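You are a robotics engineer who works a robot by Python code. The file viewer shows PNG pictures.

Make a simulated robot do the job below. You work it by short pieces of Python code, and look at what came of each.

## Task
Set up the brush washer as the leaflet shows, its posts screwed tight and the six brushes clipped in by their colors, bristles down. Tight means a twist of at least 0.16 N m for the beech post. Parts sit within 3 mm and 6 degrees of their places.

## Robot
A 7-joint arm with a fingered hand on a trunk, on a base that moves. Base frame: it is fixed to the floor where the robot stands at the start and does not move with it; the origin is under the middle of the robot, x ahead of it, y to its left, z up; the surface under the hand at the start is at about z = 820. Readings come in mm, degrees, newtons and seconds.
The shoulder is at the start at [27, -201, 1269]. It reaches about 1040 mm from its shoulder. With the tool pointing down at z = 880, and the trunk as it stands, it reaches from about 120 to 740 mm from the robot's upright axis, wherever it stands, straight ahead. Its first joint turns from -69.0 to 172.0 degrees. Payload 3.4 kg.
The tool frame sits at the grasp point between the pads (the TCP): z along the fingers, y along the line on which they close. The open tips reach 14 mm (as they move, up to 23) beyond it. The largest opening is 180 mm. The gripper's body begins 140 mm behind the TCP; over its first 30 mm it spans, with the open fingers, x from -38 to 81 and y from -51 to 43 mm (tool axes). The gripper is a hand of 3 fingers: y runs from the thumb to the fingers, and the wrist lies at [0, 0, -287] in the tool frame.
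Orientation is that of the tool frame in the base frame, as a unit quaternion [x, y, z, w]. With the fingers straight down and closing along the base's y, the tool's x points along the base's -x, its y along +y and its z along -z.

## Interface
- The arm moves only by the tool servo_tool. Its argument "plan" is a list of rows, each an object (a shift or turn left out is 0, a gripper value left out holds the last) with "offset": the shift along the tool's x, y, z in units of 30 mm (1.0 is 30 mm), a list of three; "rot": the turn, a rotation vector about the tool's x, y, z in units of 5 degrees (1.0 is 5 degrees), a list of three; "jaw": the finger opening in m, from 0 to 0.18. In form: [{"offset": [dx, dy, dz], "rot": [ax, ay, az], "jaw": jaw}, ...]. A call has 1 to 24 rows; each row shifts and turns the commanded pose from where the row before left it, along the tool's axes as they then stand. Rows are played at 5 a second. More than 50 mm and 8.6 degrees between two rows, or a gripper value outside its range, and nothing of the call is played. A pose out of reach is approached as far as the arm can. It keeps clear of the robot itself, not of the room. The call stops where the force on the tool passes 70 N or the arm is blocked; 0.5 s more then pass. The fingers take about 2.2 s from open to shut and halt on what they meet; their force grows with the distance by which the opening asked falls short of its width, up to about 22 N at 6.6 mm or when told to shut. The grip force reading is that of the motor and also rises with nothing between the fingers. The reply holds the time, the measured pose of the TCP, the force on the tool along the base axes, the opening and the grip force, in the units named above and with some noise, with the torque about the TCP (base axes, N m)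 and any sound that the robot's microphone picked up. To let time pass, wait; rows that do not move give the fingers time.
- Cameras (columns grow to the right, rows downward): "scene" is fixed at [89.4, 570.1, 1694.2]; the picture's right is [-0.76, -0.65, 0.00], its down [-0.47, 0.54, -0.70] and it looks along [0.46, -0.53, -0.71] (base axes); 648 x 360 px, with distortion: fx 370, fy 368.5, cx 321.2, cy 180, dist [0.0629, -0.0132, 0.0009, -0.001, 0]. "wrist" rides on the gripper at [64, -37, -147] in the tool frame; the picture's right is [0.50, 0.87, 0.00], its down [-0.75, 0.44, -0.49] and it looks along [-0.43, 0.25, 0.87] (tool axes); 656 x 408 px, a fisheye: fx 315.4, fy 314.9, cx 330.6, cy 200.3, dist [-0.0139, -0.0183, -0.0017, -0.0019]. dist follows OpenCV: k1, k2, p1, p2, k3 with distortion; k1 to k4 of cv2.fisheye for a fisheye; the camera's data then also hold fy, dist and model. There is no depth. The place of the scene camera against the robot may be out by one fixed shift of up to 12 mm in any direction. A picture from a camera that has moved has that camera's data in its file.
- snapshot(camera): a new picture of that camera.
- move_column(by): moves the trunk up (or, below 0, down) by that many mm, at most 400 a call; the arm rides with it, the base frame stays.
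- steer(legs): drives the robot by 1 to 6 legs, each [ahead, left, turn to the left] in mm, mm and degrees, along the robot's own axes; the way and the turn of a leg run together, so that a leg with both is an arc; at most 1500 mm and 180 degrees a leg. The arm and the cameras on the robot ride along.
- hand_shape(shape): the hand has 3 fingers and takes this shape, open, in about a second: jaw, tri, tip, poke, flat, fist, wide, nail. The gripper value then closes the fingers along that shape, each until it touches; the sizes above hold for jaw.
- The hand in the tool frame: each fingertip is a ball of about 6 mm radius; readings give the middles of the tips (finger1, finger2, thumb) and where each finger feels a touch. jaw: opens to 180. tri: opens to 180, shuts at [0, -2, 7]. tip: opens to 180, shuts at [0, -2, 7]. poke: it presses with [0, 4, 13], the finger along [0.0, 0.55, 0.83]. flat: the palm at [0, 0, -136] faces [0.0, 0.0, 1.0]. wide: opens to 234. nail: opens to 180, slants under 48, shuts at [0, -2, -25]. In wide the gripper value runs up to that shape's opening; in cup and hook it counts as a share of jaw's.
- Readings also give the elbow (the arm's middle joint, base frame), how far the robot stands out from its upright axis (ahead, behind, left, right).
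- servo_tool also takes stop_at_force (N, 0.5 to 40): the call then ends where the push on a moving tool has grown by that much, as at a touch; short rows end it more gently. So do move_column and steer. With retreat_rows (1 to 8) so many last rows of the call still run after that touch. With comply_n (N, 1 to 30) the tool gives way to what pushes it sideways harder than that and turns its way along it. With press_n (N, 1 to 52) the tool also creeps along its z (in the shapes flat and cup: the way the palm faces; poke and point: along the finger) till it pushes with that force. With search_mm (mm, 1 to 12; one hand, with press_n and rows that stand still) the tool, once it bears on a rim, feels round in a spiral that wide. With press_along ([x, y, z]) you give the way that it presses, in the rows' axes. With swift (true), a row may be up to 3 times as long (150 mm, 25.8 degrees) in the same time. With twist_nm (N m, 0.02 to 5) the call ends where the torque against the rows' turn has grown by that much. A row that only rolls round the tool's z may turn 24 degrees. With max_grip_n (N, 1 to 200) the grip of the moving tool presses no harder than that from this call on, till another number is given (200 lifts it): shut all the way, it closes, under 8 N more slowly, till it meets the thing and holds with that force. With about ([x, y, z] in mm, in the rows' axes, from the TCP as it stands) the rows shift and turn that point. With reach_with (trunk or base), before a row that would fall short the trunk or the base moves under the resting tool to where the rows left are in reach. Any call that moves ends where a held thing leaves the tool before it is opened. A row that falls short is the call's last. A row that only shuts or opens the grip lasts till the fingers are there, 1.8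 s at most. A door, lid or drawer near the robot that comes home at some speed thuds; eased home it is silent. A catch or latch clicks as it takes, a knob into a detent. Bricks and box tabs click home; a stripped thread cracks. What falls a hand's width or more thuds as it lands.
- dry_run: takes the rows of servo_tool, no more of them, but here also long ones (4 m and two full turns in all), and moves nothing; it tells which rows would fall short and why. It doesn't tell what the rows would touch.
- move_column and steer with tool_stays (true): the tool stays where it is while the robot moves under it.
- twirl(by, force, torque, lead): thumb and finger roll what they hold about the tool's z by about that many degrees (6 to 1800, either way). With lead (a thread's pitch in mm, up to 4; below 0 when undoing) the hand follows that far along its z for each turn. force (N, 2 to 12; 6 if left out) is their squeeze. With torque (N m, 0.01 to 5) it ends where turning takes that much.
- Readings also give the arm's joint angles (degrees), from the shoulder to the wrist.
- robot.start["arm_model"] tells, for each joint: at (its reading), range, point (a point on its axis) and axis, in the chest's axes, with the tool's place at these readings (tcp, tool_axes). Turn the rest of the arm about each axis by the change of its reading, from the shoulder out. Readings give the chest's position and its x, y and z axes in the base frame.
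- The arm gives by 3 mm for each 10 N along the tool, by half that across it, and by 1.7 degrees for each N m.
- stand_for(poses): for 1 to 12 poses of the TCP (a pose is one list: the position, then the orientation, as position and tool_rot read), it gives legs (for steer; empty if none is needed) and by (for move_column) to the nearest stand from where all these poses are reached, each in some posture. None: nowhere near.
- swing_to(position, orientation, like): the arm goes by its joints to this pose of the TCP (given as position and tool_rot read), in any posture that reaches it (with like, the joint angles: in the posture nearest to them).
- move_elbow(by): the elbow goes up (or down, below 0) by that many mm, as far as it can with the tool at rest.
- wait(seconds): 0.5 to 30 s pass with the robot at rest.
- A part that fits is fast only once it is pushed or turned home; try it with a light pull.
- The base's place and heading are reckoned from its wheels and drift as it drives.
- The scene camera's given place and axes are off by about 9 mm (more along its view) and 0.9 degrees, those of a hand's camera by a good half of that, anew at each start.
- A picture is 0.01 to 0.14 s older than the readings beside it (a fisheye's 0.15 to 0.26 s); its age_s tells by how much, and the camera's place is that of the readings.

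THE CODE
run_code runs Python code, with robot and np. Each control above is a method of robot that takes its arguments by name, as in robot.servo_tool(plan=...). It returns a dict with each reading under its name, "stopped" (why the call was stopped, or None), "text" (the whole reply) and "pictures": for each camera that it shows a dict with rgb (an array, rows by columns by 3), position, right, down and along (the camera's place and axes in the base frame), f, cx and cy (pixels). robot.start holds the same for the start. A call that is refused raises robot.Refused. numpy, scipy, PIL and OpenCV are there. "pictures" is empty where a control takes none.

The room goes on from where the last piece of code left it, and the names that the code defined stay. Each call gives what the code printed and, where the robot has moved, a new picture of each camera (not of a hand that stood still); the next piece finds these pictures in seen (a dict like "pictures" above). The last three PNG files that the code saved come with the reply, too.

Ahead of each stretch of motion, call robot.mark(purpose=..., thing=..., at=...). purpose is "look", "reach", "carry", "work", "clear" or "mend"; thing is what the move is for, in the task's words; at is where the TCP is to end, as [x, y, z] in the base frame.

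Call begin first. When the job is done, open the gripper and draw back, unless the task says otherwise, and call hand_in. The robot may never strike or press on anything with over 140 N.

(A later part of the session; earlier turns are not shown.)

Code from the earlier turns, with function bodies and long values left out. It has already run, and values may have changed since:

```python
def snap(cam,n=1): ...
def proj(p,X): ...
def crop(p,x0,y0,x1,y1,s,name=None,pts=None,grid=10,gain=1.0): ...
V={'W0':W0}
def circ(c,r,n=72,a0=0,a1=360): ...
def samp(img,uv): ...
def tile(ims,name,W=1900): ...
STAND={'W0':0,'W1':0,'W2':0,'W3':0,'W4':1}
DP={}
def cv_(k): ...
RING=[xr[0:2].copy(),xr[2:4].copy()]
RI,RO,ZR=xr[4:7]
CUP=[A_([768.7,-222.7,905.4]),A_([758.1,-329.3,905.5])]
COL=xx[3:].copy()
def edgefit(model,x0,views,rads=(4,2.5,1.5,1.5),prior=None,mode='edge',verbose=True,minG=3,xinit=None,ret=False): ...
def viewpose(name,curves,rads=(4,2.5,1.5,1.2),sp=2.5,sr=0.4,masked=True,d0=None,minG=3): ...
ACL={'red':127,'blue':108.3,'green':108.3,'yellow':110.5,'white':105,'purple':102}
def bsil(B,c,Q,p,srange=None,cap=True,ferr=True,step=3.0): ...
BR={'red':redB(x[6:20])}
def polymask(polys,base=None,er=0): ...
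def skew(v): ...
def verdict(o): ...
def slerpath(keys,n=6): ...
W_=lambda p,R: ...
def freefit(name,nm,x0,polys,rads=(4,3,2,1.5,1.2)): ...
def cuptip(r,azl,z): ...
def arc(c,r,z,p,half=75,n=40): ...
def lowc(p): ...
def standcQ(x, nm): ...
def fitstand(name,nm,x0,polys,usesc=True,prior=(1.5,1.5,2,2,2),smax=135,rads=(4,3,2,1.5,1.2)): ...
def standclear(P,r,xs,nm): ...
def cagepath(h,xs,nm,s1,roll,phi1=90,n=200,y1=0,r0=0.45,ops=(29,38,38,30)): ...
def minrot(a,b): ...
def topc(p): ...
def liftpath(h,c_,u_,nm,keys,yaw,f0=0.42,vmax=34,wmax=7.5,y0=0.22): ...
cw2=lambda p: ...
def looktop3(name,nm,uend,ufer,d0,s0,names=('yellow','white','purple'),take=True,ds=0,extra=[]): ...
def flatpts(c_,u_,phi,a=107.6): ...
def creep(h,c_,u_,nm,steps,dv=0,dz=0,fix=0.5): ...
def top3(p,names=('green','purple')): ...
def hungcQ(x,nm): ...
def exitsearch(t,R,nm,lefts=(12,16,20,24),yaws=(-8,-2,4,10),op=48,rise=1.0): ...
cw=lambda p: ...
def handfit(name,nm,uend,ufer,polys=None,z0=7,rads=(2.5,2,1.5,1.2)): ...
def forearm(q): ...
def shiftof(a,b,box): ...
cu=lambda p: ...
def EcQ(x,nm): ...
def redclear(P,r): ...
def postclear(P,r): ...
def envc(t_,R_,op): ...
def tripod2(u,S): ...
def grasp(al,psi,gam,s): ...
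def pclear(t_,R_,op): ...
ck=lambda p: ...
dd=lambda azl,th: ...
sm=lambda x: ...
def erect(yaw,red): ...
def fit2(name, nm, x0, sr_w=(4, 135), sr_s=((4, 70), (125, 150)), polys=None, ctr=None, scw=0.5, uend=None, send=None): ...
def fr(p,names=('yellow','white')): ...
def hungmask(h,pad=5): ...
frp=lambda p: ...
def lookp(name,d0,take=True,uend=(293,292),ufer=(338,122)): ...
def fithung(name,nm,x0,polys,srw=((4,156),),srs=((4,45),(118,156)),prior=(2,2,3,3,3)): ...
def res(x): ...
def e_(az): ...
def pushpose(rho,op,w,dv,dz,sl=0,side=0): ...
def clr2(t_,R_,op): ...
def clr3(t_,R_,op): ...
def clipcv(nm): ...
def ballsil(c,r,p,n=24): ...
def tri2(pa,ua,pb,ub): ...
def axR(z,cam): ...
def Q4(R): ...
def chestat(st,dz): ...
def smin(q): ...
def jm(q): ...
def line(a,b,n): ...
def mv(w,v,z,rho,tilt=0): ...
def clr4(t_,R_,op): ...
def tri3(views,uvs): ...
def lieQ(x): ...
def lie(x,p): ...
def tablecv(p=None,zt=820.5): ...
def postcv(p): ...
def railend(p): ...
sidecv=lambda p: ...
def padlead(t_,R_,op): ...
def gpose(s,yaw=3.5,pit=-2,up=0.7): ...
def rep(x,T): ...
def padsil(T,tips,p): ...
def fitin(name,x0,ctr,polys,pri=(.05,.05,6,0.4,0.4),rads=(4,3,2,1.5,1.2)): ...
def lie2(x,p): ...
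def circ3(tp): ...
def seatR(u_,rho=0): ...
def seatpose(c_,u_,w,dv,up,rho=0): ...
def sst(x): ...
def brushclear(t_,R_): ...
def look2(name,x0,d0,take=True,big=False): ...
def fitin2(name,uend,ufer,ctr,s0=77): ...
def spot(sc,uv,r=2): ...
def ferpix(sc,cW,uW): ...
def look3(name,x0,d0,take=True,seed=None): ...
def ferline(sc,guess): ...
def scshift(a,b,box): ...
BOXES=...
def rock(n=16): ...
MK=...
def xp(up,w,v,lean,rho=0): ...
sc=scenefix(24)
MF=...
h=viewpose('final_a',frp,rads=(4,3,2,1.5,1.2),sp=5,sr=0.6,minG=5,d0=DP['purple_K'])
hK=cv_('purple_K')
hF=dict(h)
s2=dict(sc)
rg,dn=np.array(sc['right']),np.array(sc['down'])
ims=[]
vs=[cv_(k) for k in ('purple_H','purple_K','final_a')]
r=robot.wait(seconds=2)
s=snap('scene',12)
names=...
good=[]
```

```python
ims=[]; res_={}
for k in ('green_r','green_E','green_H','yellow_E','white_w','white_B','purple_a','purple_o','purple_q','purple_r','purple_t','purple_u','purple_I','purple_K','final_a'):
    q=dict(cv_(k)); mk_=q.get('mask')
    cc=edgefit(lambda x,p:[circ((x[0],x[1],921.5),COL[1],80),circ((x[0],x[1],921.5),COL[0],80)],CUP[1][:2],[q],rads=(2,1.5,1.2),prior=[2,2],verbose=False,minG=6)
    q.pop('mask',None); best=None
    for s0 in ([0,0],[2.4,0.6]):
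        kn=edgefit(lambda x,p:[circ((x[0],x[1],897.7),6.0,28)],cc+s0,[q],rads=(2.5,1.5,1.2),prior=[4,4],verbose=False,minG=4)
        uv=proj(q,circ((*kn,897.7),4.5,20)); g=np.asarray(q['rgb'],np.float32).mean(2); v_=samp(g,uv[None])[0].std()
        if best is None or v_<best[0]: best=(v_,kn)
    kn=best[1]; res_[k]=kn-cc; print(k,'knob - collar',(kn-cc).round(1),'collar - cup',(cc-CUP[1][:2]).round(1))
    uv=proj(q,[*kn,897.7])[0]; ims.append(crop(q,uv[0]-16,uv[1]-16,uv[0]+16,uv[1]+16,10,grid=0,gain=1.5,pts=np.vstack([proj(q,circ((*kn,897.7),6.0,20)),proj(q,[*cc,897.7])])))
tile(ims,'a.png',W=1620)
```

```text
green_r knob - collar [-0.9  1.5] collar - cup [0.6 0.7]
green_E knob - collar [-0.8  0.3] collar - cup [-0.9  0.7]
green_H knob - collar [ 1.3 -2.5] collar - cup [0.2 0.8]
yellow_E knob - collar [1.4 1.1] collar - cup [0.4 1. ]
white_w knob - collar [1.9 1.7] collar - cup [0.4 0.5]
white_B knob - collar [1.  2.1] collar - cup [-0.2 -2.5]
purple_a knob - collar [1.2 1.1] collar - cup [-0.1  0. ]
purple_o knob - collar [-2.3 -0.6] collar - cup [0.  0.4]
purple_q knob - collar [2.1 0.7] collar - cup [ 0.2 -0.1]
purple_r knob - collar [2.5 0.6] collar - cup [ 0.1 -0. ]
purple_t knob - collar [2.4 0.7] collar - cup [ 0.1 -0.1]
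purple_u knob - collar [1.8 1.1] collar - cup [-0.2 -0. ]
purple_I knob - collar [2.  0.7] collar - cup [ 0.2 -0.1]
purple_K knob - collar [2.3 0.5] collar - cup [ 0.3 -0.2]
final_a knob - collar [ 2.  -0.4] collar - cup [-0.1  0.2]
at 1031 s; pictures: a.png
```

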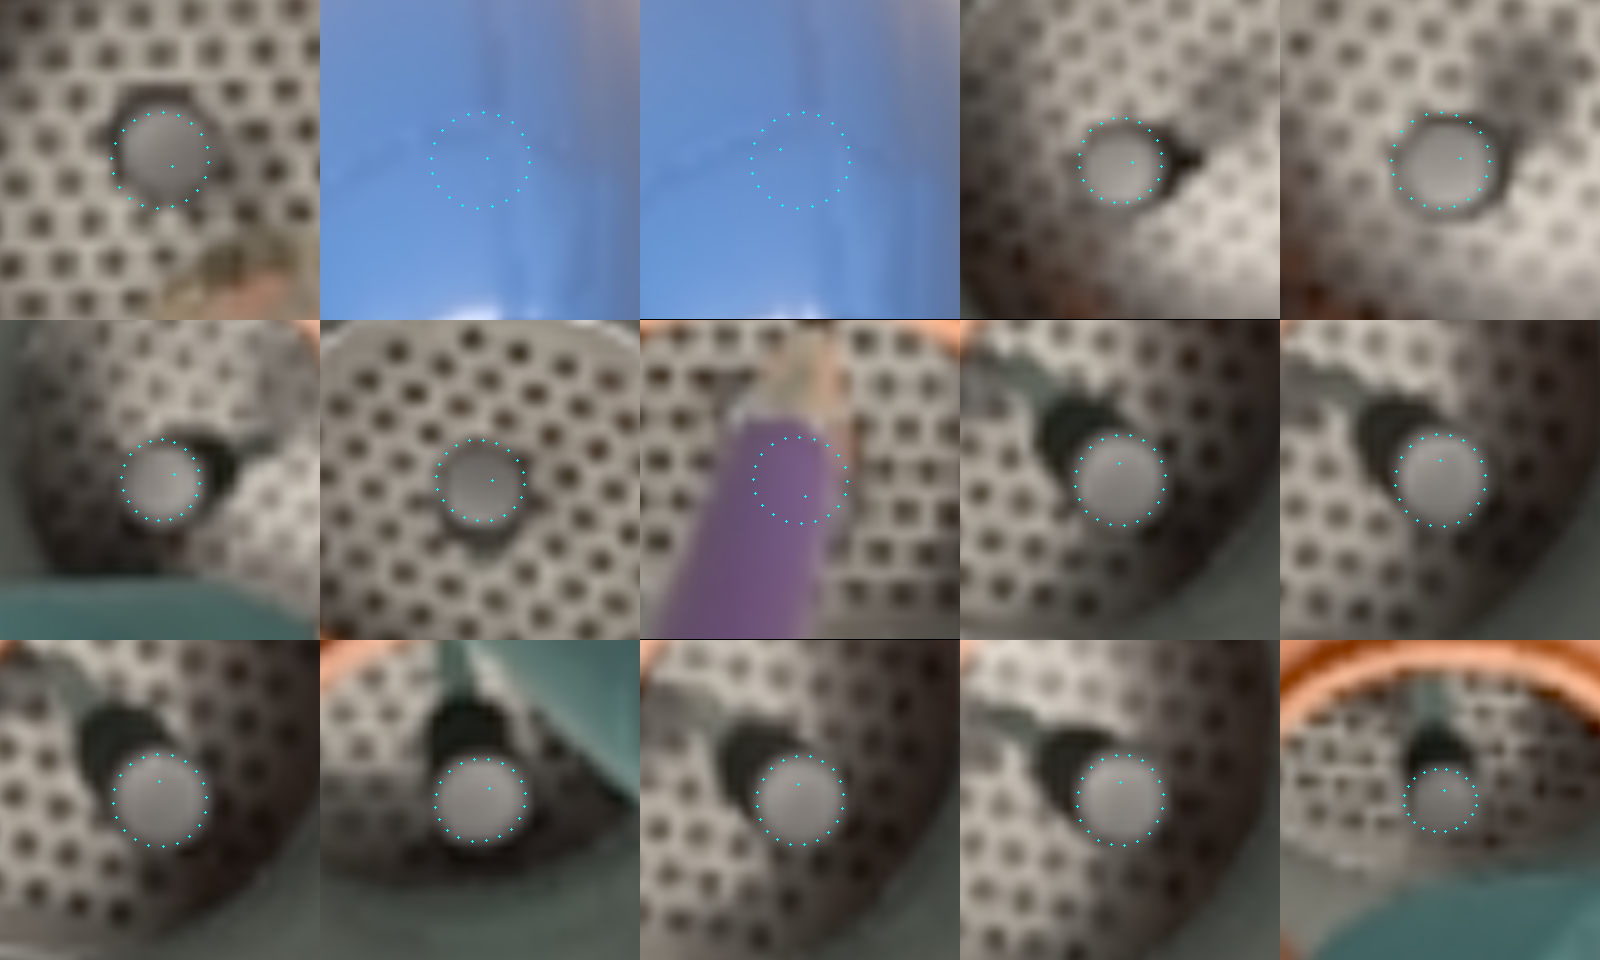

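Request:
hand_in()

```text
Handed in.
```

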